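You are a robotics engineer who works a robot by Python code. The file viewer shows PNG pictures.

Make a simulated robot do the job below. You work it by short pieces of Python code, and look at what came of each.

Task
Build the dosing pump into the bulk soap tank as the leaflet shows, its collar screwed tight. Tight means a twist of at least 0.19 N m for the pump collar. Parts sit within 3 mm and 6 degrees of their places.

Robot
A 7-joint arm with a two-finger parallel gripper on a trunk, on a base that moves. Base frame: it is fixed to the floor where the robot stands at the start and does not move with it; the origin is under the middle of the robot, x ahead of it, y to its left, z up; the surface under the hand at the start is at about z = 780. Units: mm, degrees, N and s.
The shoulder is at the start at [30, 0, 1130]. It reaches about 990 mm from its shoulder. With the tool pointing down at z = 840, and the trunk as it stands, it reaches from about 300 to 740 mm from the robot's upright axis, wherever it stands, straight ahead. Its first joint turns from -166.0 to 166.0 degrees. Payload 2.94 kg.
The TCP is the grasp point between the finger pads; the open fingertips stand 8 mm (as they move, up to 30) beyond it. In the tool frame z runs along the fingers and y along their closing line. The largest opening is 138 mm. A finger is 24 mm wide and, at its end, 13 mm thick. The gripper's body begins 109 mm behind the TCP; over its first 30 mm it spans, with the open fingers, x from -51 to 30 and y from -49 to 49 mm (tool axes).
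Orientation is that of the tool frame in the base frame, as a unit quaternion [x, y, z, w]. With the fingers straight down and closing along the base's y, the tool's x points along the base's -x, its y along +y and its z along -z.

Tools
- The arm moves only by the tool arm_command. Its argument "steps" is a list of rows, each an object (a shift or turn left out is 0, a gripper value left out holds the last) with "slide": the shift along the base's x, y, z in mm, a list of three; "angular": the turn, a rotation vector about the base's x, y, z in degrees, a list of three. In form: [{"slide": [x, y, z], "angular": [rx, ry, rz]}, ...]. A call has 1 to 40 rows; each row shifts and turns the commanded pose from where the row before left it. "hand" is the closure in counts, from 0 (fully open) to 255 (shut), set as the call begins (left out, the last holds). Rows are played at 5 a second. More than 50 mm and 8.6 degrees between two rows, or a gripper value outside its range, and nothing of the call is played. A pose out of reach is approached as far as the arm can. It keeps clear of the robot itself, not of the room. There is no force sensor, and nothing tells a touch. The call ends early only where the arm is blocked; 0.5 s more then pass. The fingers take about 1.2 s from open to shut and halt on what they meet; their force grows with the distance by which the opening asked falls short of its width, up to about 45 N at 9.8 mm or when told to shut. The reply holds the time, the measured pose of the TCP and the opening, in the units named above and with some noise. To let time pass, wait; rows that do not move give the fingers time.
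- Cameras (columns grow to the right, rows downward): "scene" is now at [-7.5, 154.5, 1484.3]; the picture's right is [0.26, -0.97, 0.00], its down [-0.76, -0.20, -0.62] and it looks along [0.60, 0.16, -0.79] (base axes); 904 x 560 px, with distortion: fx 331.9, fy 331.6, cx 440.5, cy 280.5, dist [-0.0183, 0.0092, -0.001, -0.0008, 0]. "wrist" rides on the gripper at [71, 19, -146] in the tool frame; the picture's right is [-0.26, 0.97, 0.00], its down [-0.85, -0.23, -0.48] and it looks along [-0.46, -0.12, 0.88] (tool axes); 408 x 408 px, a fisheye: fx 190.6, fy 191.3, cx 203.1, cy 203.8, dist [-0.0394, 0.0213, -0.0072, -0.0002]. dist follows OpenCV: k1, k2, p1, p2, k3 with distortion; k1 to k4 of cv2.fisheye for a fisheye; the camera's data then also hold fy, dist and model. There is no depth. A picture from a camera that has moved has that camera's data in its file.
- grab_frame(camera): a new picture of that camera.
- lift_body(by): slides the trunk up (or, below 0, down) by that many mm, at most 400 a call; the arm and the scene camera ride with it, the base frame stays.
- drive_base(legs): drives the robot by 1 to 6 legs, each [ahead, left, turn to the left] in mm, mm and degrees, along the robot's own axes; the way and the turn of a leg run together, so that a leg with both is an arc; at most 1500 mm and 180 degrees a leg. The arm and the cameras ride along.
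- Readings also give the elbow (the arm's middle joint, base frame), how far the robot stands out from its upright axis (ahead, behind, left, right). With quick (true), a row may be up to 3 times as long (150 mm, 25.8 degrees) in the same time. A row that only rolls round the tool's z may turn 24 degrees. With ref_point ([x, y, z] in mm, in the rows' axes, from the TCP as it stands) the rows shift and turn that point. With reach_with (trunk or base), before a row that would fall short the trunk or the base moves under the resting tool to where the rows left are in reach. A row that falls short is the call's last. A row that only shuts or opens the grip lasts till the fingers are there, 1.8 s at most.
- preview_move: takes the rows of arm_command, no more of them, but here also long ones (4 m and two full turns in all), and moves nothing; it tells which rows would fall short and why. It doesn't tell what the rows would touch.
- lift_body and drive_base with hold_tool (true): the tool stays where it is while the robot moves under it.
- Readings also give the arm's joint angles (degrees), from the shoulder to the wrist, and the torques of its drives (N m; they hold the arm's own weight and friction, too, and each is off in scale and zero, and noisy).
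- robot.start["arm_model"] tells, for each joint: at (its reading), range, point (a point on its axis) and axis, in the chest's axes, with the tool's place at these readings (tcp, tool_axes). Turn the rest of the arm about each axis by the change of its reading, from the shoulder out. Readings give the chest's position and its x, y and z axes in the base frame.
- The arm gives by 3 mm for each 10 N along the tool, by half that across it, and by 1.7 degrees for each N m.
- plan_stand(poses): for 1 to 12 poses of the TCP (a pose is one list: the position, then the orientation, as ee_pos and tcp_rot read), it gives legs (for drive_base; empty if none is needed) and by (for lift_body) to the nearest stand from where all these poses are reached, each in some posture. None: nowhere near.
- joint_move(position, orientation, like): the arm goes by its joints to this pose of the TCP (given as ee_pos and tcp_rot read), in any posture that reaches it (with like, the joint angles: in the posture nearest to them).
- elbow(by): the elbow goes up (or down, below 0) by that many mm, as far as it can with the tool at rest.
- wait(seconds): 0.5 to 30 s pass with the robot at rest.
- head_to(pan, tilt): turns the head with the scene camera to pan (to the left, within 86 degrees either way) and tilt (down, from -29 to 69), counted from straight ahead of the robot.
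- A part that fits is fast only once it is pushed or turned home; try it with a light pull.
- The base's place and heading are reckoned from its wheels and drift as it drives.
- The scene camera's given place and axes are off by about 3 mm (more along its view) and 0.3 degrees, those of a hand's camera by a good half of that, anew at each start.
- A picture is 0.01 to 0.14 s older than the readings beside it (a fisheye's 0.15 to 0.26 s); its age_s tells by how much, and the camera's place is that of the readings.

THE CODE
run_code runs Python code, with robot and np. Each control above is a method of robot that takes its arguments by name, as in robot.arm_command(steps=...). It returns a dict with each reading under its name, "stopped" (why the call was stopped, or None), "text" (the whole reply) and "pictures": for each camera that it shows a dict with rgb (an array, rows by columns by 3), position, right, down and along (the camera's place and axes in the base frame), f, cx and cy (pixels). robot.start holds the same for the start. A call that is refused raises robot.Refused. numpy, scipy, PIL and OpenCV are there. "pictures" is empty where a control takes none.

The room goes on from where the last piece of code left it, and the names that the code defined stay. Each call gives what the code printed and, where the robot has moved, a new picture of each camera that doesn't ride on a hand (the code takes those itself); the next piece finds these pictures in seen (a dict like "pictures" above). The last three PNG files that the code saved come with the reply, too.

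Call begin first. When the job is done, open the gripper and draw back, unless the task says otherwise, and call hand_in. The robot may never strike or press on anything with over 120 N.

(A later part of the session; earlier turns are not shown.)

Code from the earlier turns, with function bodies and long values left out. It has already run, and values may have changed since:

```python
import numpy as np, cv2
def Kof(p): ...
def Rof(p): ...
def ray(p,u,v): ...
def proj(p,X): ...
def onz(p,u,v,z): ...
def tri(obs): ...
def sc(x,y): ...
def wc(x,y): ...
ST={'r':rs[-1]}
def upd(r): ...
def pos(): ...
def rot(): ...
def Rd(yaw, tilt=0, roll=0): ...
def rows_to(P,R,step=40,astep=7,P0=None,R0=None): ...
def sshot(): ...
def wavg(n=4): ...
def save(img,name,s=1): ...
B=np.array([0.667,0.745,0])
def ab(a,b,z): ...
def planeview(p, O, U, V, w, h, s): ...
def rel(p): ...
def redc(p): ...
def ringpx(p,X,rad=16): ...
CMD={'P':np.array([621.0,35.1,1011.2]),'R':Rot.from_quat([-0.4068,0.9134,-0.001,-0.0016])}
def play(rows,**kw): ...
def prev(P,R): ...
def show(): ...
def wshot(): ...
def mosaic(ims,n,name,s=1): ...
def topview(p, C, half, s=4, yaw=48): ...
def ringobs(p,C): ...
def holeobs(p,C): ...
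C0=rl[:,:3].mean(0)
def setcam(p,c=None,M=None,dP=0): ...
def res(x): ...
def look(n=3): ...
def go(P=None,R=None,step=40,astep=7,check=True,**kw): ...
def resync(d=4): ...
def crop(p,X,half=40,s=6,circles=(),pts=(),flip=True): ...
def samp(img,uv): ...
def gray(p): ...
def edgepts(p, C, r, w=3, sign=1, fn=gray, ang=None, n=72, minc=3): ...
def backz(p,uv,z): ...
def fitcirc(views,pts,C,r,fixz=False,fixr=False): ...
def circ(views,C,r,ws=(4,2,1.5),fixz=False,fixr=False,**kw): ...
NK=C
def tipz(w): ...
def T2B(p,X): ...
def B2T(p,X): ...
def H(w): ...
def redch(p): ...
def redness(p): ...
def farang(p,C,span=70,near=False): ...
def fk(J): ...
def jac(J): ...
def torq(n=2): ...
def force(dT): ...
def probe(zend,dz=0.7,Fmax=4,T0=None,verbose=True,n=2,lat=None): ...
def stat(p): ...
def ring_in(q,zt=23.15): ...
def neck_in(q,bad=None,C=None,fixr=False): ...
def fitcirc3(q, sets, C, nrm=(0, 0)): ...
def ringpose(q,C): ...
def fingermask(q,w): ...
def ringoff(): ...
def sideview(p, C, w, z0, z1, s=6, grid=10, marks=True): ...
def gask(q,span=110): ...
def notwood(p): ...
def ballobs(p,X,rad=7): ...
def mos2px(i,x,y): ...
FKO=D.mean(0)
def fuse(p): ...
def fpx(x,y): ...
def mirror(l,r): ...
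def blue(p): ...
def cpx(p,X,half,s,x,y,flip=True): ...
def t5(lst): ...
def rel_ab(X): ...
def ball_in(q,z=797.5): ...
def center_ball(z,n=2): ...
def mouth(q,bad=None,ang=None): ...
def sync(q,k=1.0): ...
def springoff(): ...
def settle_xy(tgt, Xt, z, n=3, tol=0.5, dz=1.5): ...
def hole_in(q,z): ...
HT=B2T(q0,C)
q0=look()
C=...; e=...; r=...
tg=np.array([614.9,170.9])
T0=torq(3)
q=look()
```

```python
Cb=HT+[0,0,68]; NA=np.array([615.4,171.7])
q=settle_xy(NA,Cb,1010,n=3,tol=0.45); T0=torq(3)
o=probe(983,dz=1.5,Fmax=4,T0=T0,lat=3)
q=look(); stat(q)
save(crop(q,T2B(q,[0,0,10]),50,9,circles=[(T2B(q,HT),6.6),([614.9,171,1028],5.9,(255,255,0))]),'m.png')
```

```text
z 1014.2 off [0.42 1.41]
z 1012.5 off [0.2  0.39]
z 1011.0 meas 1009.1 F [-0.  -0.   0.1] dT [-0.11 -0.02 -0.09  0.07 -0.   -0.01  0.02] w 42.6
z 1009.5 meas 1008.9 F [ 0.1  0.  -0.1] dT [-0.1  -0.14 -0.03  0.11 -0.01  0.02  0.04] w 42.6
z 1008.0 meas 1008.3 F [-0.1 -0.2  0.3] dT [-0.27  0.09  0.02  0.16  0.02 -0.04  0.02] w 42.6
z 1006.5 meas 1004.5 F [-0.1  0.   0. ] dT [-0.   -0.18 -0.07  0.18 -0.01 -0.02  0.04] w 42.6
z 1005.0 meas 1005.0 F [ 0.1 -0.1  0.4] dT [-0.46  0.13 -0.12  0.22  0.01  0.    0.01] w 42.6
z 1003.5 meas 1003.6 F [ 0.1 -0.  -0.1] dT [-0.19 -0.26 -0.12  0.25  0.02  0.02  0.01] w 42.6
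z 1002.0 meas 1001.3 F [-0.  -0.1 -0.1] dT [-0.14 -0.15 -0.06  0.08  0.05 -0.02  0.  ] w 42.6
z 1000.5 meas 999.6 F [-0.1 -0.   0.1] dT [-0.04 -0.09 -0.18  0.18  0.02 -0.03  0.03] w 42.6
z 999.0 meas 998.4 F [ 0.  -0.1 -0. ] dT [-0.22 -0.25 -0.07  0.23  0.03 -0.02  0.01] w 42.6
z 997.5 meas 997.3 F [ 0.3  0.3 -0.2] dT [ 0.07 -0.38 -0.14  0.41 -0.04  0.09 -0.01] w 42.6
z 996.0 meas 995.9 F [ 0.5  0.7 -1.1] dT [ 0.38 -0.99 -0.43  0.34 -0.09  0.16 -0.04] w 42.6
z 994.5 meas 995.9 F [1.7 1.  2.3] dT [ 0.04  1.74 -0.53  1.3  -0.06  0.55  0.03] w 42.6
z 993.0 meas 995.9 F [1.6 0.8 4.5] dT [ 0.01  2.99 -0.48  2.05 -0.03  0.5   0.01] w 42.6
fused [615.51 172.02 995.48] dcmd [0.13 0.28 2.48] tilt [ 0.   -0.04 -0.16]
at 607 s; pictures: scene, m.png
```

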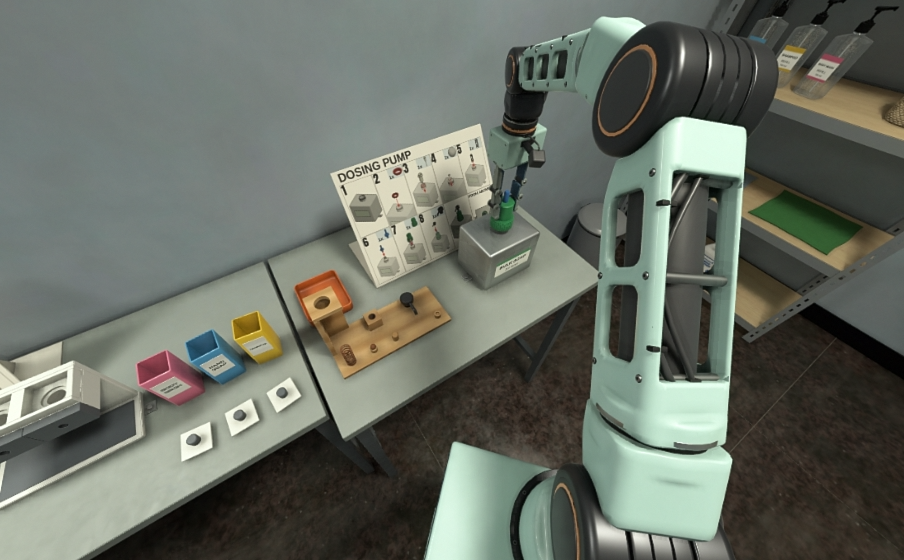

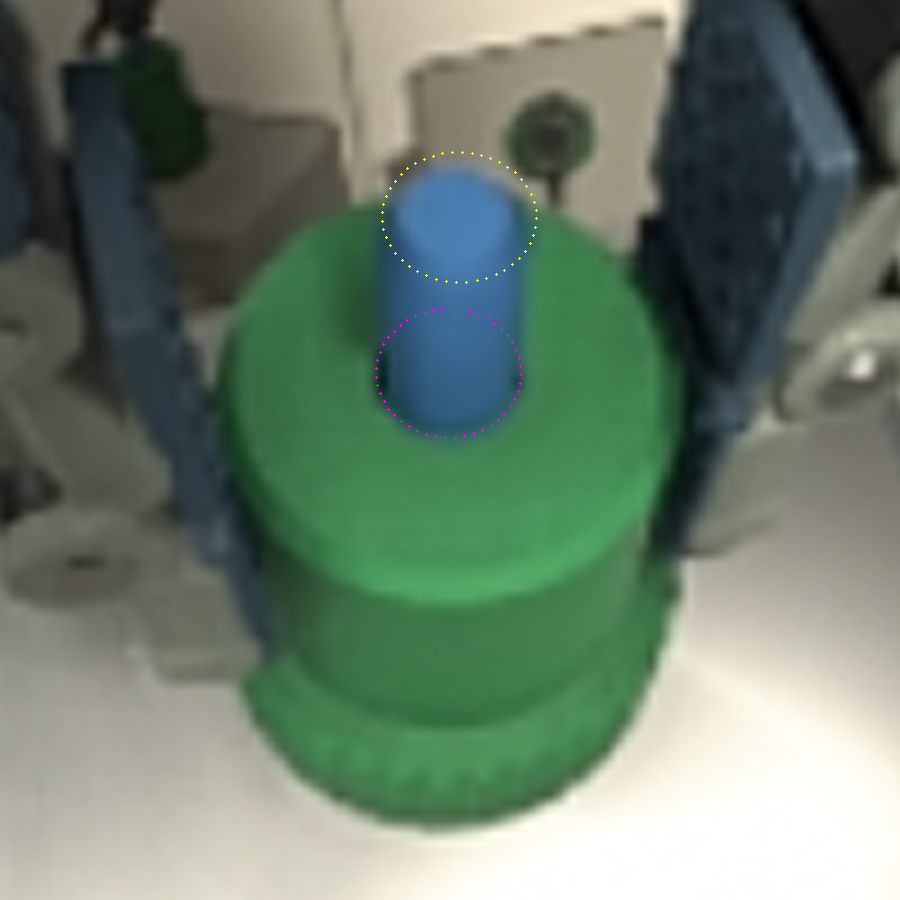

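```python
YAW={'y':48.}
def fkpos(): return fk(ST['r']['joint angles'])[0]+FKO
def myaw():
    x=rot().apply([-1,0,0]); return np.degrees(np.arctan2(x[1],x[0]))
LOG=[]
def tstep(dy,dz=0.,dxy=(0,0),n=3,astep=5):
    YAW['y']+=dy; go(CMD['P']+[dxy[0],dxy[1],dz],Rd(YAW['y']),astep=astep,check=abs(dy)>3)
    Ts=[upd(robot.wait(seconds=0.5))['joint torques'] for i in range(n-1)]; T=np.mean(Ts,0); f=fkpos()
    lag=(myaw()-YAW['y']+180)%360-180
    LOG.append((YAW['y'],CMD['P'][2],*f,T[6],lag))
    print('yaw %.0f lag %.2f cmdz %.1f fk %s T7 %.3f T56 %s J7 %.0f w %.1f'%(YAW['y'],lag,CMD['P'][2],f.round(1),T[6],T[4:6].round(2),ST['r']['joint angles'][6],ST['r']['opening']))
    return T[6],f
for i in range(9):
    t7,f=tstep(-15)
    if t7>0.25: break
    if f[2]-CMD['P'][2]<1.5: go(CMD['P']-[0,0,0.8],check=False)
print(ST['r']['text'])
```

```text
yaw 33 lag 0.10 cmdz 993.0 fk [615.5 172.3 995.6] T7 -0.075 T56 [-0.06  0.4 ] J7 -12 w 42.6
yaw 18 lag 0.06 cmdz 993.0 fk [615.9 172.  995.6] T7 -0.055 T56 [0.01 0.59] J7 2 w 42.6
yaw 3 lag 0.21 cmdz 993.0 fk [615.6 172.6 995.5] T7 -0.095 T56 [-0.01  0.48] J7 15 w 42.6
yaw -12 lag 0.29 cmdz 993.0 fk [615.4 172.4 995.8] T7 -0.065 T56 [-0.02  0.47] J7 29 w 42.6
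yaw -27 lag 0.04 cmdz 993.0 fk [616.1 171.5 995.8] T7 -0.055 T56 [-0.06  0.45] J7 43 w 42.6
yaw -42 lag 0.06 cmdz 993.0 fk [616.2 172.  995.5] T7 -0.065 T56 [-0.14 -0.06] J7 56 w 42.6
yaw -57 lag 0.03 cmdz 993.0 fk [615.6 172.4 995.3] T7 -0.055 T56 [-0.07  0.47] J7 70 w 42.6
yaw -72 lag 0.14 cmdz 993.0 fk [615.9 172.3 995.3] T7 -0.070 T56 [-0.04  0.53] J7 83 w 42.6
yaw -87 lag -0.24 cmdz 993.0 fk [615.5 171.5 994.5] T7 -0.060 T56 [-0.35  0.56] J7 97 w 42.6
clock: 626.2
ee_pos: [615.6, 171.6, 994.3]
tcp_rot: [0.69, 0.724, 0.002, 0.0]
opening: 42.6
joint angles: [-24.2, 44.3, -14.1, 68.5, 10.8, 68.3, 97.2]
joint torques: [0.9, -20.57, -1.09, -3.83, -0.15, 0.12, -0.04]
elbow: [281.6, 103.6, 1363.4]
joints allow a turn about the tool's z of: [90.0, -300.0]
trunk travel left (down, up): [-349.0, 104.0]
robot x, y, heading: [-1.7, -1.9, -0.3]
stands out: [664.0, 283.0, 283.0, 283.0]
chest position: [-1.1, 0.5, 1129.3]
chest axes: [[1.0, 0.0, 0.0005], [0.0, 1.0, 0.0001], [-0.0005, -0.0001, 1.0]]
head pan, tilt: [15.1, 51.9]
at 626 s; pictures: scene
```

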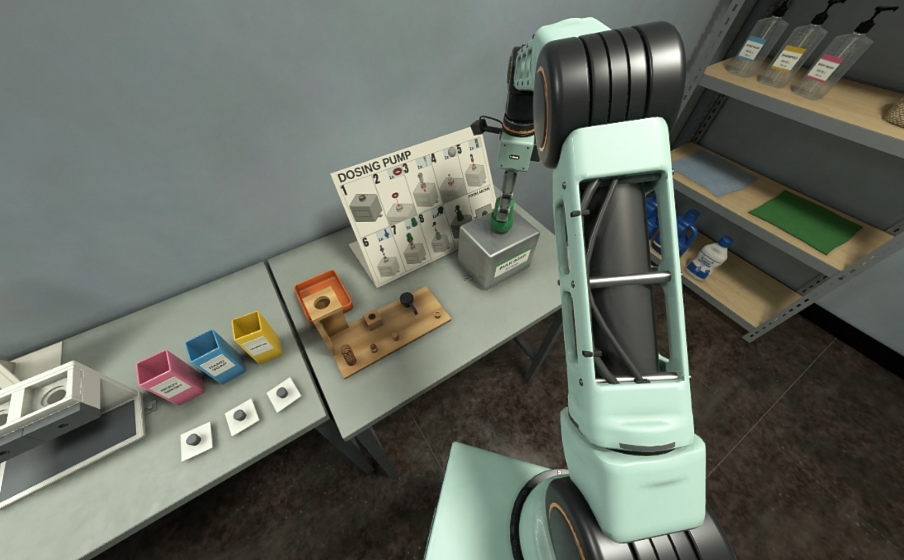

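```python
for i in range(4):
    t7,f=tstep(-15)
    if t7>0.25: break
    if f[2]-CMD['P'][2]<1.5: go(CMD['P']-[0,0,0.8],check=False)
q=look(); stat(q); print(ST['r']['text'])
save(crop(q,T2B(q,[0,0,10]),50,9,circles=[(T2B(q,HT),6.6),([615.4,171.7,1028],5.9,(255,255,0)),(T2B(q,Cb),27.5,(0,255,255))]),'m.png')
```

```text
yaw -102 lag 0.07 cmdz 992.2 fk [616.3 171.9 994.5] T7 -0.080 T56 [-0.02  0.1 ] J7 111 w 42.6
yaw -117 lag 0.19 cmdz 992.2 fk [616.4 171.3 994.5] T7 -0.065 T56 [0.02 0.19] J7 124 w 42.6
yaw -132 lag 0.05 cmdz 992.2 fk [615.4 172.1 994.2] T7 -0.085 T56 [-0.12  0.66] J7 138 w 42.6
yaw -147 lag -0.01 cmdz 992.2 fk [615.8 171.9 994.5] T7 -0.060 T56 [-0.12  0.68] J7 152 w 42.6
fused [615.67 171.81 994.34] dcmd [0.29 0.08 2.14] tilt [ 0.11 -0.24  0.02]
clock: 634.5
ee_pos: [615.7, 171.9, 994.0]
tcp_rot: [0.959, 0.284, 0.002, 0.0]
opening: 42.6
joint angles: [-31.2, 45.9, -26.7, 68.9, 20.3, 69.4, 151.6]
joint torques: [1.41, -22.26, -2.48, -3.08, -0.14, 0.68, -0.06]
elbow: [278.9, 132.0, 1356.9]
trunk travel left (down, up): [-349.0, 104.0]
robot x, y, heading: [-1.7, -1.9, -0.3]
stands out: [708.0, 283.0, 283.0, 283.0]
chest position: [-0.8, 0.5, 1129.3]
chest axes: [[1.0, 0.0, 0.0001], [0.0, 1.0, 0.0], [-0.0001, 0.0, 1.0]]
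head pan, tilt: [15.1, 51.9]
at 635 s; pictures: scene, m.png
```

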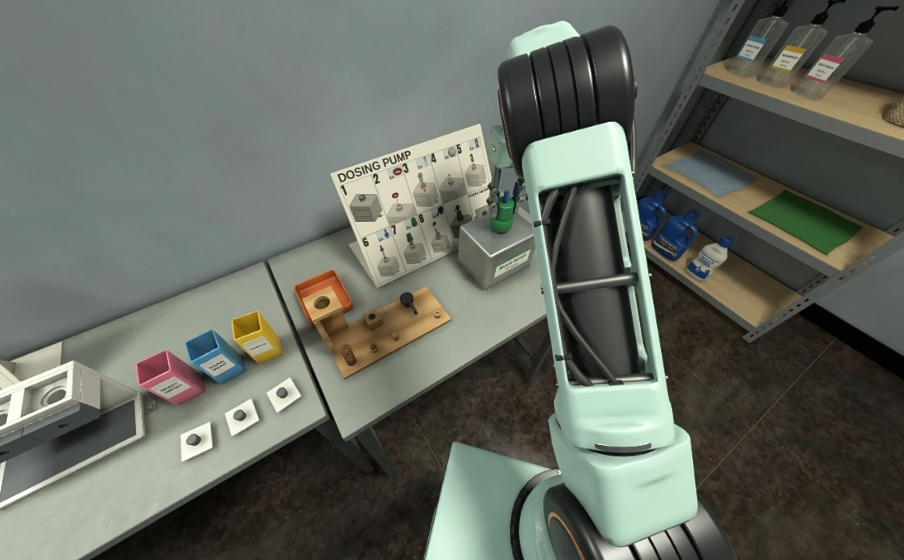

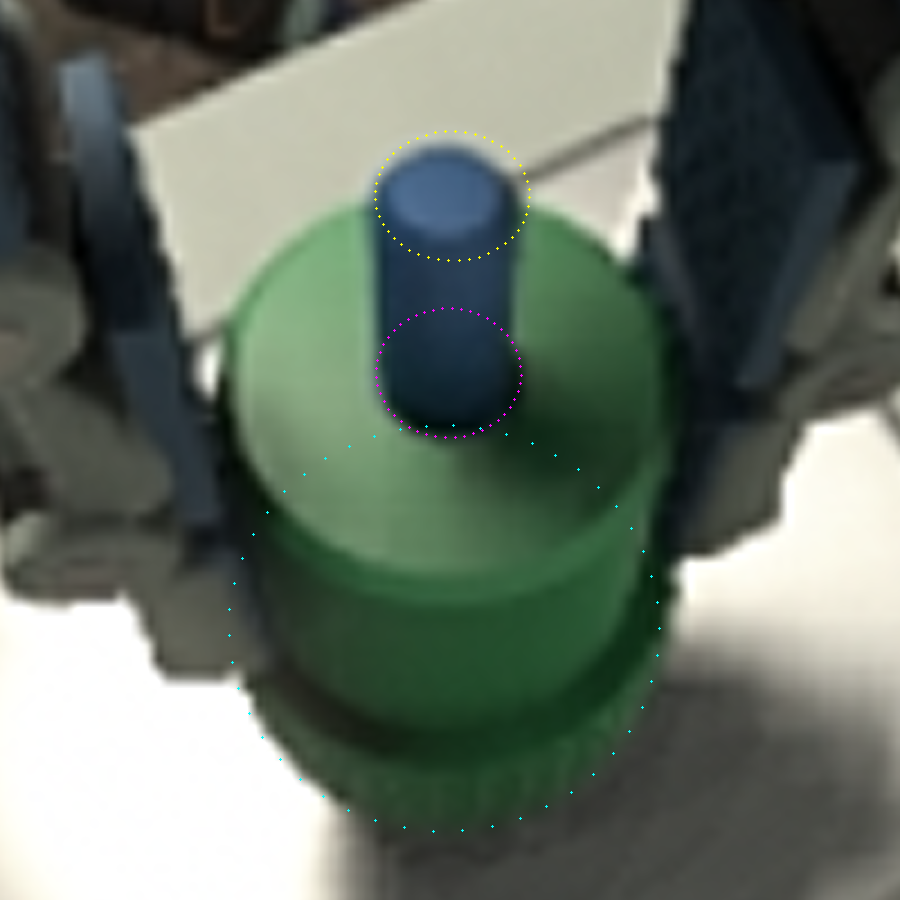

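```python
go([CMD['P'][0],CMD['P'][1],994.3],check=False); T0=torq(3); print(fkpos())
for z in (995.3,996.3,997.3):
    go([CMD['P'][0],CMD['P'][1],z],check=False); T=torq(3); print(z,fkpos().round(1),force(T-T0).round(1))
go([CMD['P'][0],CMD['P'][1],994.0],check=False); T=torq(3); print(fkpos().round(1),force(T-T0).round(1))
```

```text
[615.356 171.436 994.513]
995.3 [615.9 171.8 995.1] [ 0.1  0.  -2. ]
996.3 [615.3 172.6 995.5] [ 0.6 -0.9 -3.7]
997.3 [615.  171.2 995. ] [ 0.5 -0.1 -5.4]
[615.5 171.3 995. ] [-0.2 -0.1  0.8]
at 641 s; pictures: scene
```

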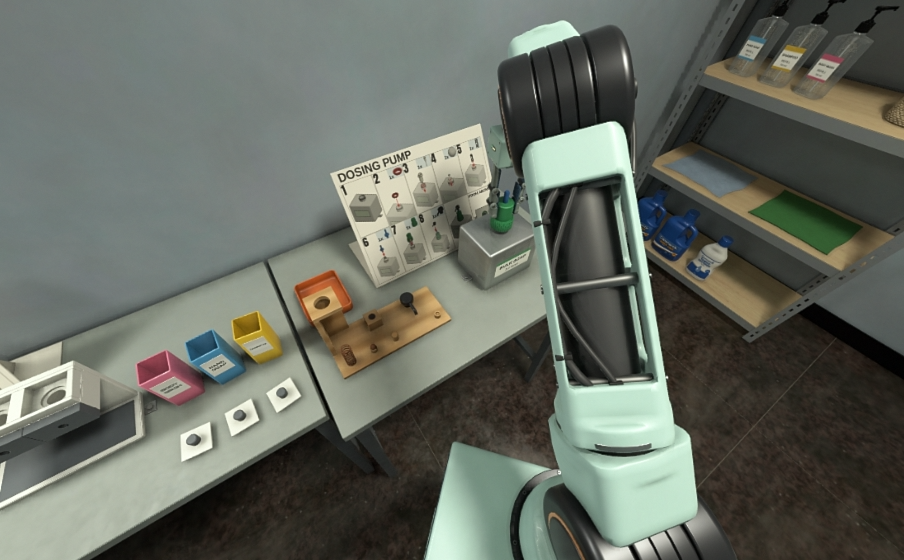

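```python
CA=np.array([615.65,171.9])
def rewind(to=150):
    go(hand=H(58)); upd(robot.wait(seconds=0.8))
    while YAW['y']<to-1e-6:
        YAW['y']=min(to,YAW['y']+100); go(None,Rd(YAW['y']),astep=8)
    for i in range(3):
        q=look(1); dd=CA-T2B(q,[0,0,12])[:2]; print('regrip off',dd.round(2))
        if np.hypot(*dd)<0.6: break
        go(CMD['P']+[0.8*dd[0],0.8*dd[1],0],check=False)
    T0=torq(3); print('T7 free',T0[6].round(3))
    go(hand=H(46)); upd(robot.wait(seconds=0.5)); go(hand=H(34)); upd(robot.wait(seconds=1.0)); show(); T=torq(2); print('grip force',force(T-T0).round(1),'T7',T[6].round(3))
    return T0[6]
def stroke(base,to=-147,lim=0.12):
    while YAW['y']>to+1e-6:
        t7,f=tstep(max(-15,to-YAW['y']),dz=-0.12)
        if t7-base>lim: print('torque rises'); return True
        e=f[2]-CMD['P'][2]
        if e<0.3: go(CMD['P']-[0,0,0.6],check=False)
        if e>2.0: go(CMD['P']+[0,0,0.6],check=False)
    return False
b=rewind(150); done=stroke(b)
```

```text
regrip off [ 0.33 -0.16]
T7 free -0.087
cmd [615.4 171.7 994. ] err [ 0.2  0.5 -0.9] [-0.09 -0.33 -0.02] open 41.9 J [3.1, 47.9, 35.7, 68.9, -27.5, 71.1, -117.7] T [1.27, -24.94, 5.19, -4.88, -0.05, 0.07, -0.09] t 656.6
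grip force [-0.  0. -0.] T7 -0.105
yaw 135 lag -0.18 cmdz 993.9 fk [615.5 171.9 994.7] T7 -0.080 T56 [-0.21  0.09] J7 -104 w 41.9
yaw 120 lag -0.26 cmdz 993.8 fk [615.4 171.5 994.9] T7 -0.065 T56 [-0.35  0.72] J7 -90 w 41.9
yaw 105 lag -0.21 cmdz 993.6 fk [615.4 171.8 994.8] T7 -0.070 T56 [-0.42  0.72] J7 -77 w 41.9
yaw 90 lag 0.00 cmdz 993.5 fk [615.4 172.2 993.9] T7 -0.055 T56 [-0.12  0.64] J7 -63 w 41.9
yaw 75 lag -0.27 cmdz 993.4 fk [616.1 172.  994.1] T7 -0.075 T56 [-0.09  0.72] J7 -50 w 41.9
yaw 60 lag -0.15 cmdz 993.3 fk [615.6 171.5 994. ] T7 -0.070 T56 [-0.48  0.76] J7 -36 w 41.9
yaw 45 lag 0.03 cmdz 993.2 fk [615.6 172.  993.7] T7 -0.060 T56 [-0.36  0.62] J7 -23 w 41.9
yaw 30 lag 0.02 cmdz 993.0 fk [616.4 171.2 994. ] T7 -0.090 T56 [-0.08  0.62] J7 -9 w 41.9
yaw 15 lag -0.18 cmdz 992.9 fk [616.3 171.7 993.5] T7 -0.080 T56 [-0.17  0.68] J7 5 w 41.9
yaw 0 lag -0.23 cmdz 992.8 fk [616.3 171.6 993.7] T7 -0.070 T56 [-0.18  0.69] J7 18 w 41.9
yaw -15 lag -0.06 cmdz 992.7 fk [615.8 171.2 994.1] T7 -0.065 T56 [-0.13  0.78] J7 32 w 41.9
yaw -30 lag -0.13 cmdz 992.6 fk [615.6 171.4 993.6] T7 -0.060 T56 [-0.17  0.81] J7 45 w 41.9
yaw -45 lag -0.28 cmdz 992.4 fk [615.3 171.1 992.9] T7 -0.070 T56 [-0.1  0.8] J7 59 w 41.9
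yaw -60 lag -0.26 cmdz 992.3 fk [616.  171.1 993.5] T7 -0.050 T56 [-0.23  0.76] J7 73 w 41.9
yaw -75 lag -0.14 cmdz 992.2 fk [614.9 172.2 993.1] T7 -0.055 T56 [-0.04  0.76] J7 86 w 41.9
yaw -90 lag -0.16 cmdz 992.1 fk [615.9 170.8 993.1] T7 -0.060 T56 [-0.18  0.72] J7 100 w 41.9
yaw -105 lag 0.05 cmdz 992.0 fk [615.4 170.2 993.3] T7 -0.090 T56 [0.09 0.78] J7 114 w 41.9
yaw -120 lag -0.10 cmdz 991.8 fk [615.1 171.6 992.6] T7 -0.055 T56 [-0.34  0.78] J7 127 w 41.9
yaw -135 lag -0.08 cmdz 991.7 fk [615.  171.4 992.6] T7 -0.060 T56 [-0.3   0.78] J7 141 w 41.9
yaw -147 lag -0.12 cmdz 991.6 fk [615.  171.4 993.2] T7 -0.040 T56 [-0.16  0.79] J7 152 w 41.9
at 697 s; pictures: scene
```

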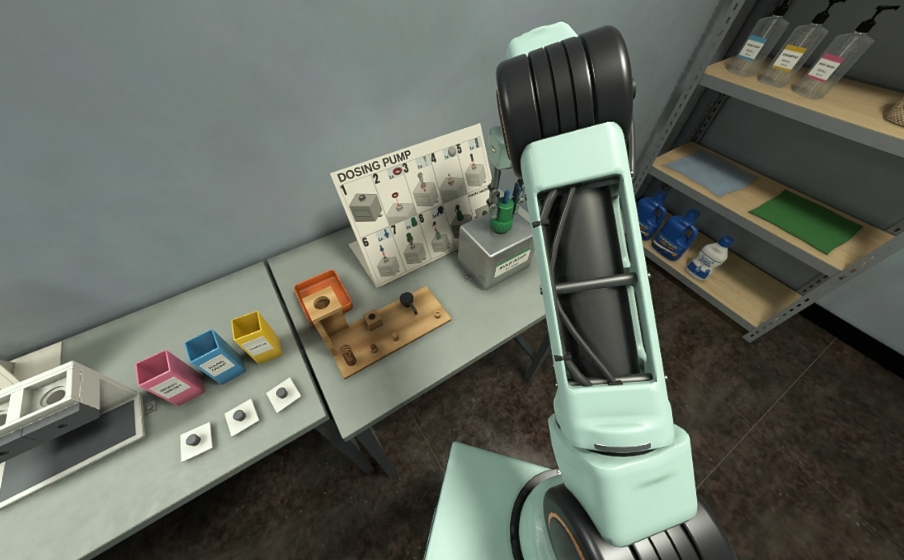

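```python
go(CMD['P']+[0,0,0.8],check=False)
b=rewind(150); done=stroke(b)
q=look(); stat(q)
save(crop(q,T2B(q,[0,0,10]),55,8,circles=[(T2B(q,HT),6.6),([615.4,171.7,1028],5.9,(255,255,0)),(T2B(q,Cb),27.5,(0,255,255))]),'m.png')
```

```text
regrip off [0.27 0.69]
regrip off [ 0.63 -0.73]
regrip off [ 0.58 -0.65]
T7 free -0.11
cmd [616.6 171.2 992.4] err [-0.5  1.   1.5] [-0.2  -0.3  -0.27] open 42.2 J [3.1, 47.9, 35.9, 68.7, -27.6, 71.4, -117.6] T [1.37, -25.11, 5.1, -4.83, -0.06, 0.14, -0.11] t 714.7
grip force [0.1 0.2 0. ] T7 -0.1
yaw 135 lag -0.28 cmdz 992.3 fk [616.4 171.5 996.8] T7 -0.105 T56 [-0.23  0.12] J7 -104 w 42.2
yaw 120 lag -0.16 cmdz 992.8 fk [616.2 170.6 996.3] T7 -0.040 T56 [-0.55  0.21] J7 -91 w 42.2
yaw 105 lag -0.14 cmdz 993.2 fk [615.8 171.8 996.1] T7 -0.105 T56 [-0.16 -0.26] J7 -77 w 42.2
yaw 90 lag -0.16 cmdz 993.7 fk [615.7 171.7 996.6] T7 -0.080 T56 [-0.28 -0.36] J7 -63 w 42.2
yaw 75 lag -0.27 cmdz 994.2 fk [615.6 171.8 996.1] T7 -0.045 T56 [-0.25 -0.4 ] J7 -50 w 42.2
yaw 60 lag 0.00 cmdz 994.1 fk [615.3 170.4 995.4] T7 -0.080 T56 [-0.53 -0.33] J7 -36 w 42.2
yaw 45 lag -0.33 cmdz 994.0 fk [615.2 171.6 995.5] T7 -0.075 T56 [-0.42 -0.36] J7 -22 w 42.2
yaw 30 lag -0.20 cmdz 993.8 fk [615.5 172.2 996.2] T7 -0.040 T56 [-0.4  -0.72] J7 -9 w 42.2
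yaw 15 lag -0.30 cmdz 994.3 fk [615.  171.7 995.5] T7 -0.060 T56 [-0.53 -0.88] J7 5 w 42.2
yaw 0 lag -0.11 cmdz 994.2 fk [615.3 170.7 995.7] T7 -0.030 T56 [-0.43 -0.49] J7 18 w 42.2
yaw -15 lag -0.29 cmdz 994.1 fk [615.4 171.6 995.6] T7 -0.065 T56 [-0.3 -0.5] J7 32 w 42.2
yaw -30 lag -0.13 cmdz 994.0 fk [615.6 172.2 995.9] T7 -0.055 T56 [-0.47 -0.77] J7 46 w 42.2
yaw -45 lag -0.28 cmdz 993.8 fk [615.2 171.3 995.7] T7 -0.020 T56 [-0.4  -0.64] J7 59 w 42.2
yaw -60 lag -0.10 cmdz 993.7 fk [615.2 171.1 995.1] T7 -0.090 T56 [-0.25 -0.68] J7 73 w 42.2
yaw -75 lag -0.05 cmdz 993.6 fk [615.5 171.3 995.7] T7 -0.075 T56 [-0.19 -0.58] J7 86 w 42.2
yaw -90 lag -0.16 cmdz 994.1 fk [615.3 171.9 995.4] T7 -0.055 T56 [-0.22 -0.62] J7 100 w 42.2
yaw -105 lag -0.11 cmdz 994.0 fk [615.1 171.6 994.9] T7 -0.035 T56 [-0.26 -0.6 ] J7 114 w 42.2
yaw -120 lag -0.25 cmdz 993.8 fk [615.7 171.1 996. ] T7 -0.065 T56 [-0.25 -0.72] J7 127 w 42.2
yaw -135 lag -0.23 cmdz 994.3 fk [615.2 171.6 995.8] T7 -0.045 T56 [-0.18 -0.81] J7 141 w 42.2
yaw -147 lag -0.23 cmdz 994.2 fk [615.5 171.6 995.7] T7 -0.090 T56 [-0.29 -0.84] J7 152 w 42.2
fused [615.77 171.31 994.69] dcmd [-0.8   0.13  0.49] tilt [-0.    0.31 -0.26]
at 759 s; pictures: scene, m.png
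```

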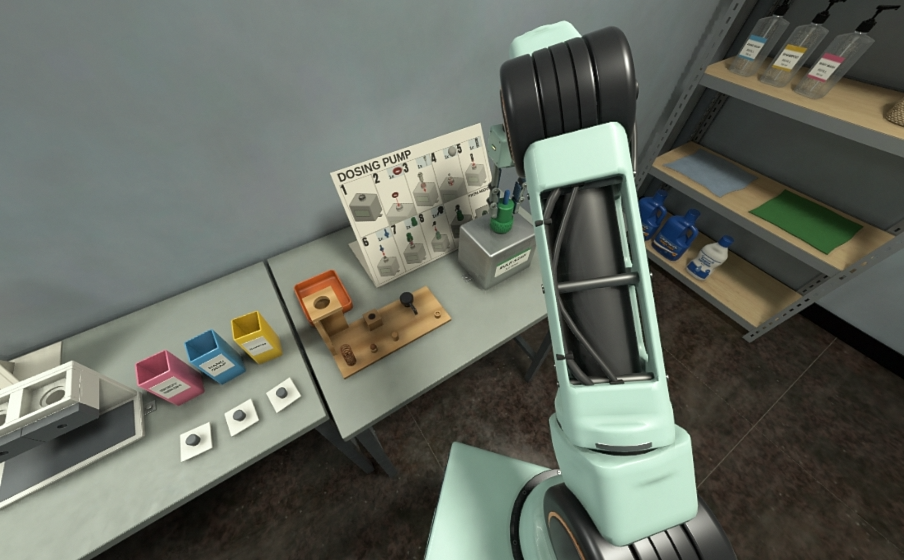

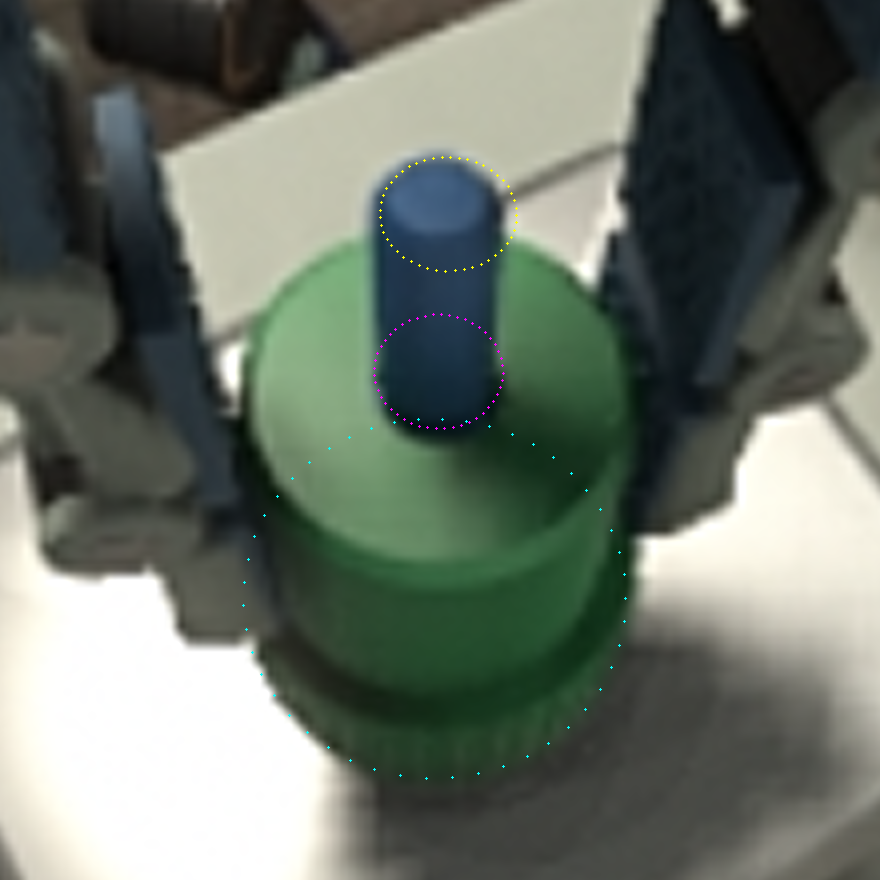

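```python
print(ST['r']['text'])
cz=[]
go(hand=H(58)); upd(robot.wait(seconds=0.8)); go(CMD['P']+[0,0,75],step=12)
while YAW['y']<48-1e-6:
    YAW['y']=min(48,YAW['y']+100); go(None,Rd(YAW['y']),astep=8)
def recal(d=4):
    global FKO
    P=CMD['P'].copy(); e=[]; ef=[]; ch=[]
    for dd in [(d,0,0),(-d,0,0),(0,d,0),(0,-d,0),(0,0,d),(0,0,-d),(d,d,0),(-d,-d,0),(0,0,d),(0,0,0)]:
        play(rows_to(P+dd,CMD['R'],40,7,CMD['P'],CMD['R'])); upd(robot.wait(seconds=0.5)); p=wshot()
        m=0.5*(pos()+p['gpos']-fuse(p)[1].apply(C0)); e.append(m-CMD['P']); ef.append(m-fk(p['J'])[0]); ch.append(ST['r']['chest position'])
    print('cmd off',np.mean(e,0),'FK off',np.mean(ef,0),'was',FKO,'chest',np.mean(ch,0),ST['r']['trunk travel left (down, up)'])
    FKO=np.mean(ef,0); CMD['P']=CMD['P']+np.mean(e,0)
recal()
def side_look():
    go([615.3,171.8,1080],Rd(48),hand=0)
    go((NK[0]-45*B[0],NK[1]-45*B[1],1060),Rd(48,30))
    go((NK[0]-45*B[0],NK[1]-45*B[1],985),Rd(48,62)); q=look()
    go((NK[0]-45*B[0],NK[1]-45*B[1],1060),Rd(48,30)); go([615.3,171.8,1080],Rd(48)); return q
q=side_look(); print(q['position']); save(sideview(q,NK,45,900,1040,8),'m.png')
```

```text
clock: 758.6
ee_pos: [615.7, 171.7, 993.6]
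tcp_rot: [0.959, 0.282, -0.003, 0.0]
opening: 42.2
joint angles: [-30.7, 46.0, -26.2, 68.3, 19.9, 70.1, 152.0]
joint torques: [2.37, -36.76, -6.34, -10.14, -0.32, -0.83, -0.09]
elbow: [281.3, 128.7, 1358.2]
trunk travel left (down, up): [-349.0, 104.0]
robot x, y, heading: [-1.7, -1.9, -0.3]
stands out: [710.0, 283.0, 283.0, 283.0]
chest position: [0.4, 0.5, 1128.7]
chest axes: [[1.0, 0.0, -0.0012], [0.0, 1.0, -0.0006], [0.0012, 0.0006, 1.0]]
head pan, tilt: [15.1, 51.9]
cmd off [ 0.104 -0.322  4.846] FK off [   0.113    0.362 1128.308] was [   0.226    0.298 1129.63 ] chest [  -0.6    0.2 1128. ] [-349.0, 104.0]
[464.073  34.216 990.888]
at 787 s; pictures: scene, m.png
```

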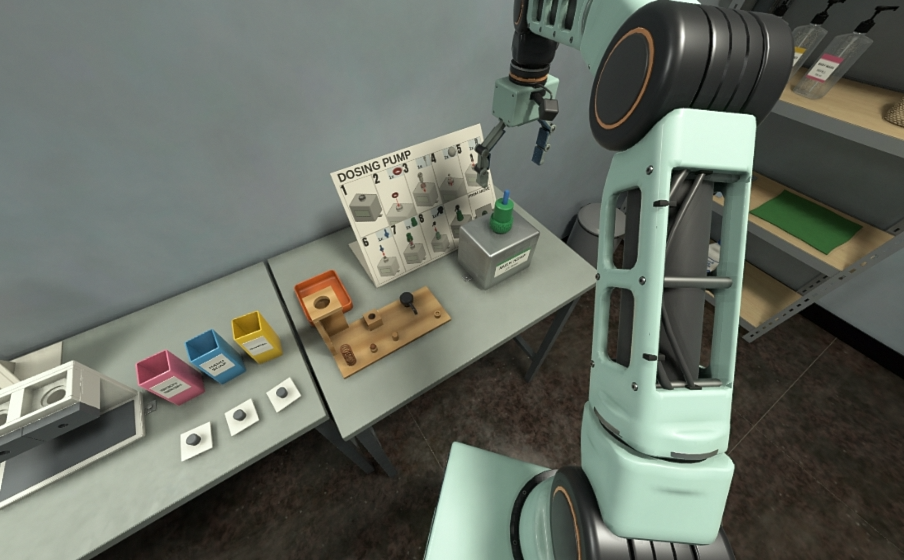

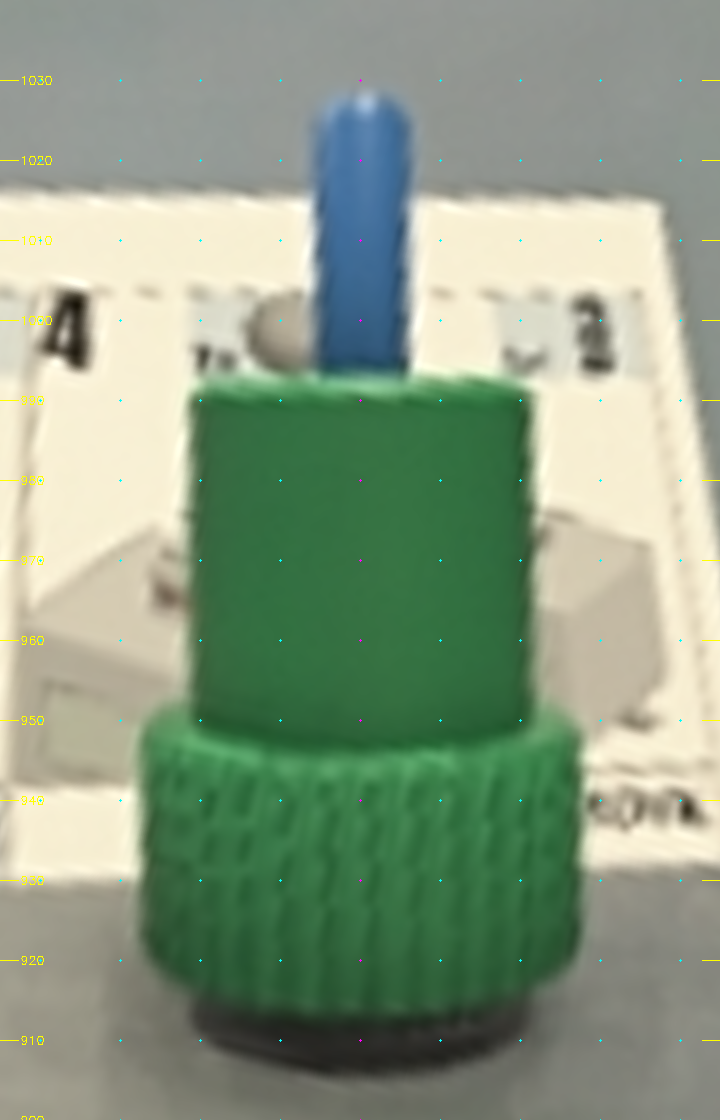

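```python
TB={}
def fz():
    ys=sorted(TB); T0=np.array([np.interp(YAW['y'],ys,[TB[y][k] for y in ys]) for k in range(7)])
    return T0
go([615.5,171.8,1060],hand=H(58)); YAW['y']=48.
for y in (-50,-147):
    YAW['y']=y; go(None,Rd(y),astep=8)
go([615.5,171.8,989],step=12); q=look(1); stat(q)
for y in (-147,-90,-30,30,90,150):
    YAW['y']=y; go(None,Rd(y),astep=8); upd(robot.wait(seconds=0.5)); TB[y]=torq(3); print(y,TB[y].round(2))
def regrip():
    for i in range(3):
        q=look(1); dd=CA-T2B(q,[0,0,12])[:2]; print('regrip off',dd.round(2),'z',q['fP'][2].round(1))
        if np.hypot(*dd)<0.7 or i==2: break
        go(CMD['P']+[0.6*dd[0],0.6*dd[1],0],check=False)
    T0=torq(4); print('T7 free',T0[6].round(3))
    go(hand=H(46)); upd(robot.wait(seconds=0.5)); go(hand=H(34)); upd(robot.wait(seconds=1.0)); T=torq(2); print('grip force',force(T-T0).round(1),'T7',T[6].round(3),'w',ST['r']['opening'])
    return T0[6]
def tstep(dy,dz=0.,n=3,astep=5):
    YAW['y']+=dy; go(CMD['P']+[0,0,dz],Rd(YAW['y']),astep=astep,check=abs(dy)>3)
    Ts=[upd(robot.wait(seconds=0.5))['joint torques'] for i in range(n-1)]; T=np.mean(Ts,0); F=force(T-fz())
    lag=(myaw()-YAW['y']+180)%360-180
    print('yaw %.0f lag %.2f cmdz %.1f z %.1f F %s T7 %.3f J7 %.0f w %.1f'%(YAW['y'],lag,CMD['P'][2],pos()[2],F.round(1),T[6],ST['r']['joint angles'][6],ST['r']['opening']))
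    return T[6],F
def stroke(base,to=-147,lim=0.11,d=10):
    dz=-0.1
    while YAW['y']>to+1e-6:
        t7,F=tstep(max(-d,to-YAW['y']),dz=dz)
        if t7-base>lim: print('torque rises'); return True
        dz=-d/120+np.clip(0.2*(F[2]-1.5),-1.2,1.2)
    return False
b=regrip(); done=stroke(-0.09)
```

```text
fused [613.94 172.16 988.79] dcmd [-1.56  0.36 -0.21] tilt [ 0.06 -0.09 -0.21]
-147 [  1.28 -25.14  -2.84  -5.05  -0.02   0.03  -0.1 ]
-90 [  1.04 -25.26  -1.4   -5.32  -0.02   0.05  -0.09]
-30 [  1.16 -25.52   0.33  -5.5    0.03   0.05  -0.09]
30 [  1.19 -25.47   1.88  -5.52  -0.03   0.06  -0.08]
90 [  1.06 -25.43   3.37  -5.22  -0.03   0.05  -0.08]
150 [  1.21 -25.15   4.98  -4.99  -0.03   0.05  -0.08]
regrip off [ 0.17 -0.53] z 988.9
T7 free -0.098
grip force [-0.   0.1  0.1] T7 -0.08 w 42.7
yaw 140 lag 0.12 cmdz 988.9 z 988.8 F [2.3 0.6 0.2] T7 -0.070 J7 -109 w 42.7
yaw 130 lag -0.16 cmdz 988.5 z 988.7 F [2.2 1.3 0.6] T7 -0.055 J7 -100 w 42.7
yaw 120 lag -0.00 cmdz 988.3 z 988.7 F [2.2 2.6 0.6] T7 -0.065 J7 -91 w 42.7
yaw 110 lag -0.21 cmdz 988.0 z 988.6 F [ 2.1  3.  -0.2] T7 -0.025 J7 -82 w 42.7
yaw 100 lag -0.02 cmdz 987.6 z 988.0 F [ 2.   2.8 -0.1] T7 -0.050 J7 -73 w 42.7
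yaw 90 lag -0.08 cmdz 987.2 z 987.9 F [1.7 2.3 1.8] T7 -0.060 J7 -64 w 42.7
yaw 80 lag -0.23 cmdz 987.2 z 987.8 F [1.7 1.3 0.4] T7 -0.075 J7 -55 w 42.7
yaw 70 lag 0.05 cmdz 986.9 z 987.8 F [1.9 0.7 2.1] T7 -0.110 J7 -46 w 42.7
yaw 60 lag -0.25 cmdz 986.9 z 988.1 F [2.3 1.  2. ] T7 -0.075 J7 -37 w 42.7
yaw 50 lag -0.35 cmdz 986.9 z 988.0 F [2.  1.5 1.7] T7 -0.065 J7 -28 w 42.7
yaw 40 lag -0.01 cmdz 986.9 z 987.9 F [4.6 1.6 1.7] T7 -0.125 J7 -19 w 42.7
yaw 30 lag -0.09 cmdz 986.8 z 987.8 F [2.4 1.2 1.7] T7 -0.050 J7 -10 w 42.7
yaw 20 lag -0.08 cmdz 986.8 z 987.7 F [4.7 1.1 1.3] T7 -0.045 J7 -1 w 42.7
yaw 10 lag -0.24 cmdz 986.7 z 987.7 F [4.5 0.8 1.3] T7 -0.080 J7 9 w 42.7
yaw 0 lag -0.23 cmdz 986.5 z 987.4 F [2.4 1.5 1.7] T7 -0.050 J7 18 w 42.7
yaw -10 lag -0.33 cmdz 986.5 z 987.3 F [4.3 1.1 2.2] T7 -0.030 J7 27 w 42.7
yaw -20 lag -0.51 cmdz 986.5 z 987.2 F [4.2 0.4 1.8] T7 -0.105 J7 36 w 42.7
yaw -30 lag -0.38 cmdz 986.5 z 987.1 F [4.6 0.4 1.5] T7 -0.035 J7 45 w 42.7
yaw -40 lag -0.13 cmdz 986.4 z 987.1 F [ 2.6 -0.2  0. ] T7 -0.065 J7 54 w 42.7
yaw -50 lag -0.41 cmdz 986.1 z 987.5 F [2.8 0.1 1.7] T7 -0.050 J7 63 w 42.7
yaw -60 lag -0.16 cmdz 986.0 z 987.4 F [3.4 0.3 1.8] T7 -0.065 J7 72 w 42.7
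yaw -70 lag -0.21 cmdz 986.0 z 987.3 F [3.4 0.3 1.7] T7 -0.060 J7 81 w 42.7
yaw -80 lag -0.18 cmdz 985.9 z 987.2 F [ 2.  -1.7  0.4] T7 -0.040 J7 90 w 42.7
yaw -90 lag -0.49 cmdz 985.7 z 987.1 F [ 3.2 -0.3  0.8] T7 -0.060 J7 99 w 42.7
yaw -100 lag -0.39 cmdz 985.4 z 988.0 F [ 1.1 -1.6  2.9] T7 -0.080 J7 108 w 42.7
yaw -110 lag 0.21 cmdz 985.6 z 987.9 F [ 0.6 -2.   2.7] T7 -0.055 J7 117 w 42.7
yaw -120 lag -0.41 cmdz 985.8 z 987.8 F [ 1.2 -2.2  0.5] T7 -0.070 J7 127 w 42.7
yaw -130 lag -0.10 cmdz 985.5 z 987.7 F [ 1.5 -2.   0.4] T7 -0.085 J7 136 w 42.7
yaw -140 lag -0.23 cmdz 985.2 z 987.7 F [ 1.3 -2.3  1.1] T7 -0.045 J7 145 w 42.7
yaw -147 lag -0.23 cmdz 985.0 z 987.6 F [ 0.4 -0.3 -0. ] T7 -0.145 J7 151 w 42.7
at 874 s; pictures: scene
```

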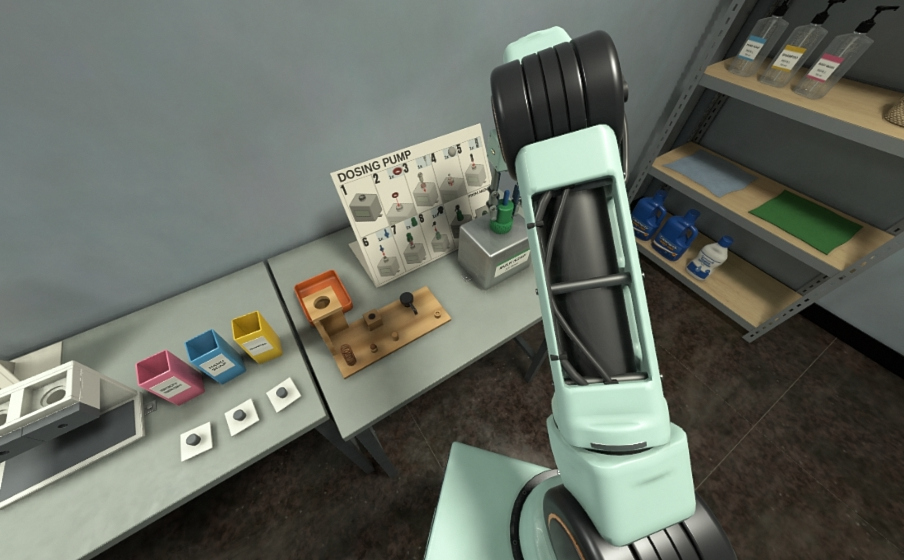

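```python
def unwind(to=150):
    go(hand=H(58)); upd(robot.wait(seconds=0.8))
    while YAW['y']<to-1e-6:
        YAW['y']=min(to,YAW['y']+100); go(None,Rd(YAW['y']),astep=8)
    q=look(1); sync(q,0.7); stat(q)
unwind(); go([615.5,171.8,986.5],check=False)
b=regrip(); done=stroke(-0.09)
```

```text
fused [614.57 173.17 985.6 ] dcmd [-0.93  1.37  0.56] tilt [-0.11 -0.18 -0.22]
regrip off [-0.19  0.05] z 986.8
T7 free -0.098
grip force [0.4 0.3 0.5] T7 -0.115 w 42.7
yaw 140 lag -0.35 cmdz 986.4 z 986.4 F [1.8 2.  0.5] T7 -0.060 J7 -109 w 42.7
yaw 130 lag -0.16 cmdz 986.1 z 986.3 F [-0.4  2.3  0.3] T7 -0.095 J7 -100 w 42.7
yaw 120 lag 0.10 cmdz 985.8 z 986.2 F [-0.2  2.5  0.2] T7 -0.065 J7 -92 w 42.7
yaw 110 lag -0.21 cmdz 985.5 z 986.1 F [-0.7  2.1  2.1] T7 -0.080 J7 -82 w 42.7
yaw 100 lag -0.02 cmdz 985.5 z 985.3 F [-1.2  2.5  2. ] T7 -0.040 J7 -74 w 42.7
yaw 90 lag -0.08 cmdz 985.5 z 985.3 F [1.2 2.8 0.2] T7 -0.060 J7 -64 w 42.7
yaw 80 lag 0.02 cmdz 985.2 z 985.2 F [-1.1  2.7  2.3] T7 -0.015 J7 -55 w 42.7
yaw 70 lag -0.20 cmdz 985.2 z 985.1 F [1.8 3.7 0.5] T7 -0.020 J7 -46 w 42.7
yaw 60 lag 0.00 cmdz 984.9 z 985.1 F [1.1 3.  2.1] T7 -0.005 J7 -37 w 42.7
yaw 50 lag 0.16 cmdz 985.0 z 985.0 F [-0.2  2.7  0.4] T7 0.070 J7 -28 w 42.7
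torque rises
at 909 s; pictures: scene
```

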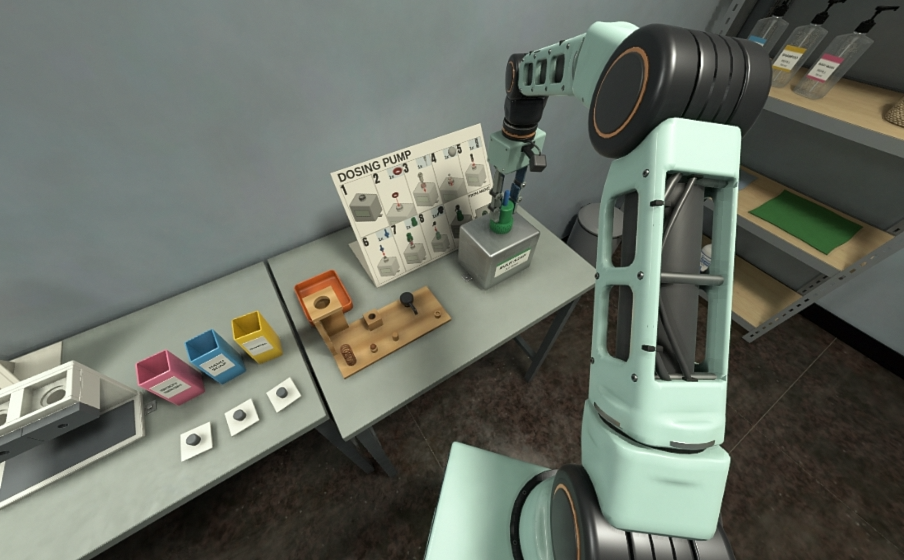

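```python
q0=look()
print(torq(5)[6])
for i in range(20):
    t7,F=tstep(-3,dz=-0.02,n=6,astep=1.5)
    if t7+0.09>0.30: break
print('mean T7',torq(10)[6])
q=look()
mosaic([crop(k,T2B(k,[0,0,20]),50,7) for k in (q0,q)],2,'m.png')
```

```text
0.004
yaw 47 lag 0.03 cmdz 985.0 z 985.0 F [1.1 3.  2.1] T7 0.028 J7 -26 w 42.7
yaw 44 lag -0.10 cmdz 984.9 z 985.0 F [-0.4  2.5  0. ] T7 0.066 J7 -23 w 42.7
yaw 41 lag 0.33 cmdz 984.9 z 985.0 F [-0.8  2.2  2.2] T7 0.056 J7 -20 w 42.7
yaw 38 lag 0.07 cmdz 984.9 z 986.1 F [-0.4  0.2  2.8] T7 0.052 J7 -18 w 42.7
yaw 35 lag 0.38 cmdz 984.9 z 986.0 F [ 0.  -0.2  2.7] T7 0.068 J7 -15 w 42.7
yaw 32 lag 0.05 cmdz 984.9 z 985.9 F [ 0.9 -0.   3. ] T7 0.036 J7 -12 w 42.5
yaw 29 lag 0.07 cmdz 984.8 z 985.9 F [-0.3  2.1  0.1] T7 0.082 J7 -9 w 42.5
yaw 26 lag 0.02 cmdz 984.8 z 985.8 F [-2.3  1.8  0.4] T7 0.074 J7 -7 w 42.0
yaw 23 lag 0.43 cmdz 984.8 z 984.7 F [-2.8  1.4  0.4] T7 0.104 J7 -4 w 42.4
yaw 20 lag -0.08 cmdz 984.8 z 984.6 F [-2.6  0.2  0.2] T7 0.106 J7 -1 w 42.4
yaw 17 lag 0.14 cmdz 984.8 z 984.6 F [-2.3  0.2  0.1] T7 0.146 J7 2 w 42.4
yaw 14 lag -0.10 cmdz 984.7 z 984.6 F [-2.2 -0.2 -0.3] T7 0.086 J7 4 w 42.6
yaw 11 lag 0.25 cmdz 984.7 z 984.6 F [-2.3  0.8 -0.4] T7 0.126 J7 7 w 42.6
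yaw 8 lag 0.38 cmdz 984.7 z 984.5 F [-1.2  2.1 -0.4] T7 0.142 J7 9 w 42.6
yaw 5 lag 0.27 cmdz 984.7 z 984.4 F [-2.7  2.  -0.4] T7 0.110 J7 12 w 42.6
yaw 2 lag 0.29 cmdz 984.7 z 984.3 F [-1.1  2.5 -0.5] T7 0.098 J7 15 w 42.6
yaw -1 lag 0.31 cmdz 984.6 z 984.3 F [-2.3  1.7 -0.4] T7 0.086 J7 18 w 42.6
yaw -4 lag 0.10 cmdz 984.6 z 984.5 F [-0.5  3.  -0.5] T7 0.074 J7 20 w 42.4
yaw -7 lag 0.23 cmdz 984.6 z 984.5 F [-2.9  3.  -0.2] T7 0.102 J7 23 w 42.4
yaw -10 lag 0.36 cmdz 984.6 z 984.6 F [-0.8  2.9 -2.3] T7 0.126 J7 26 w 41.9
mean T7 0.062
at 983 s; pictures: scene, m.png
```

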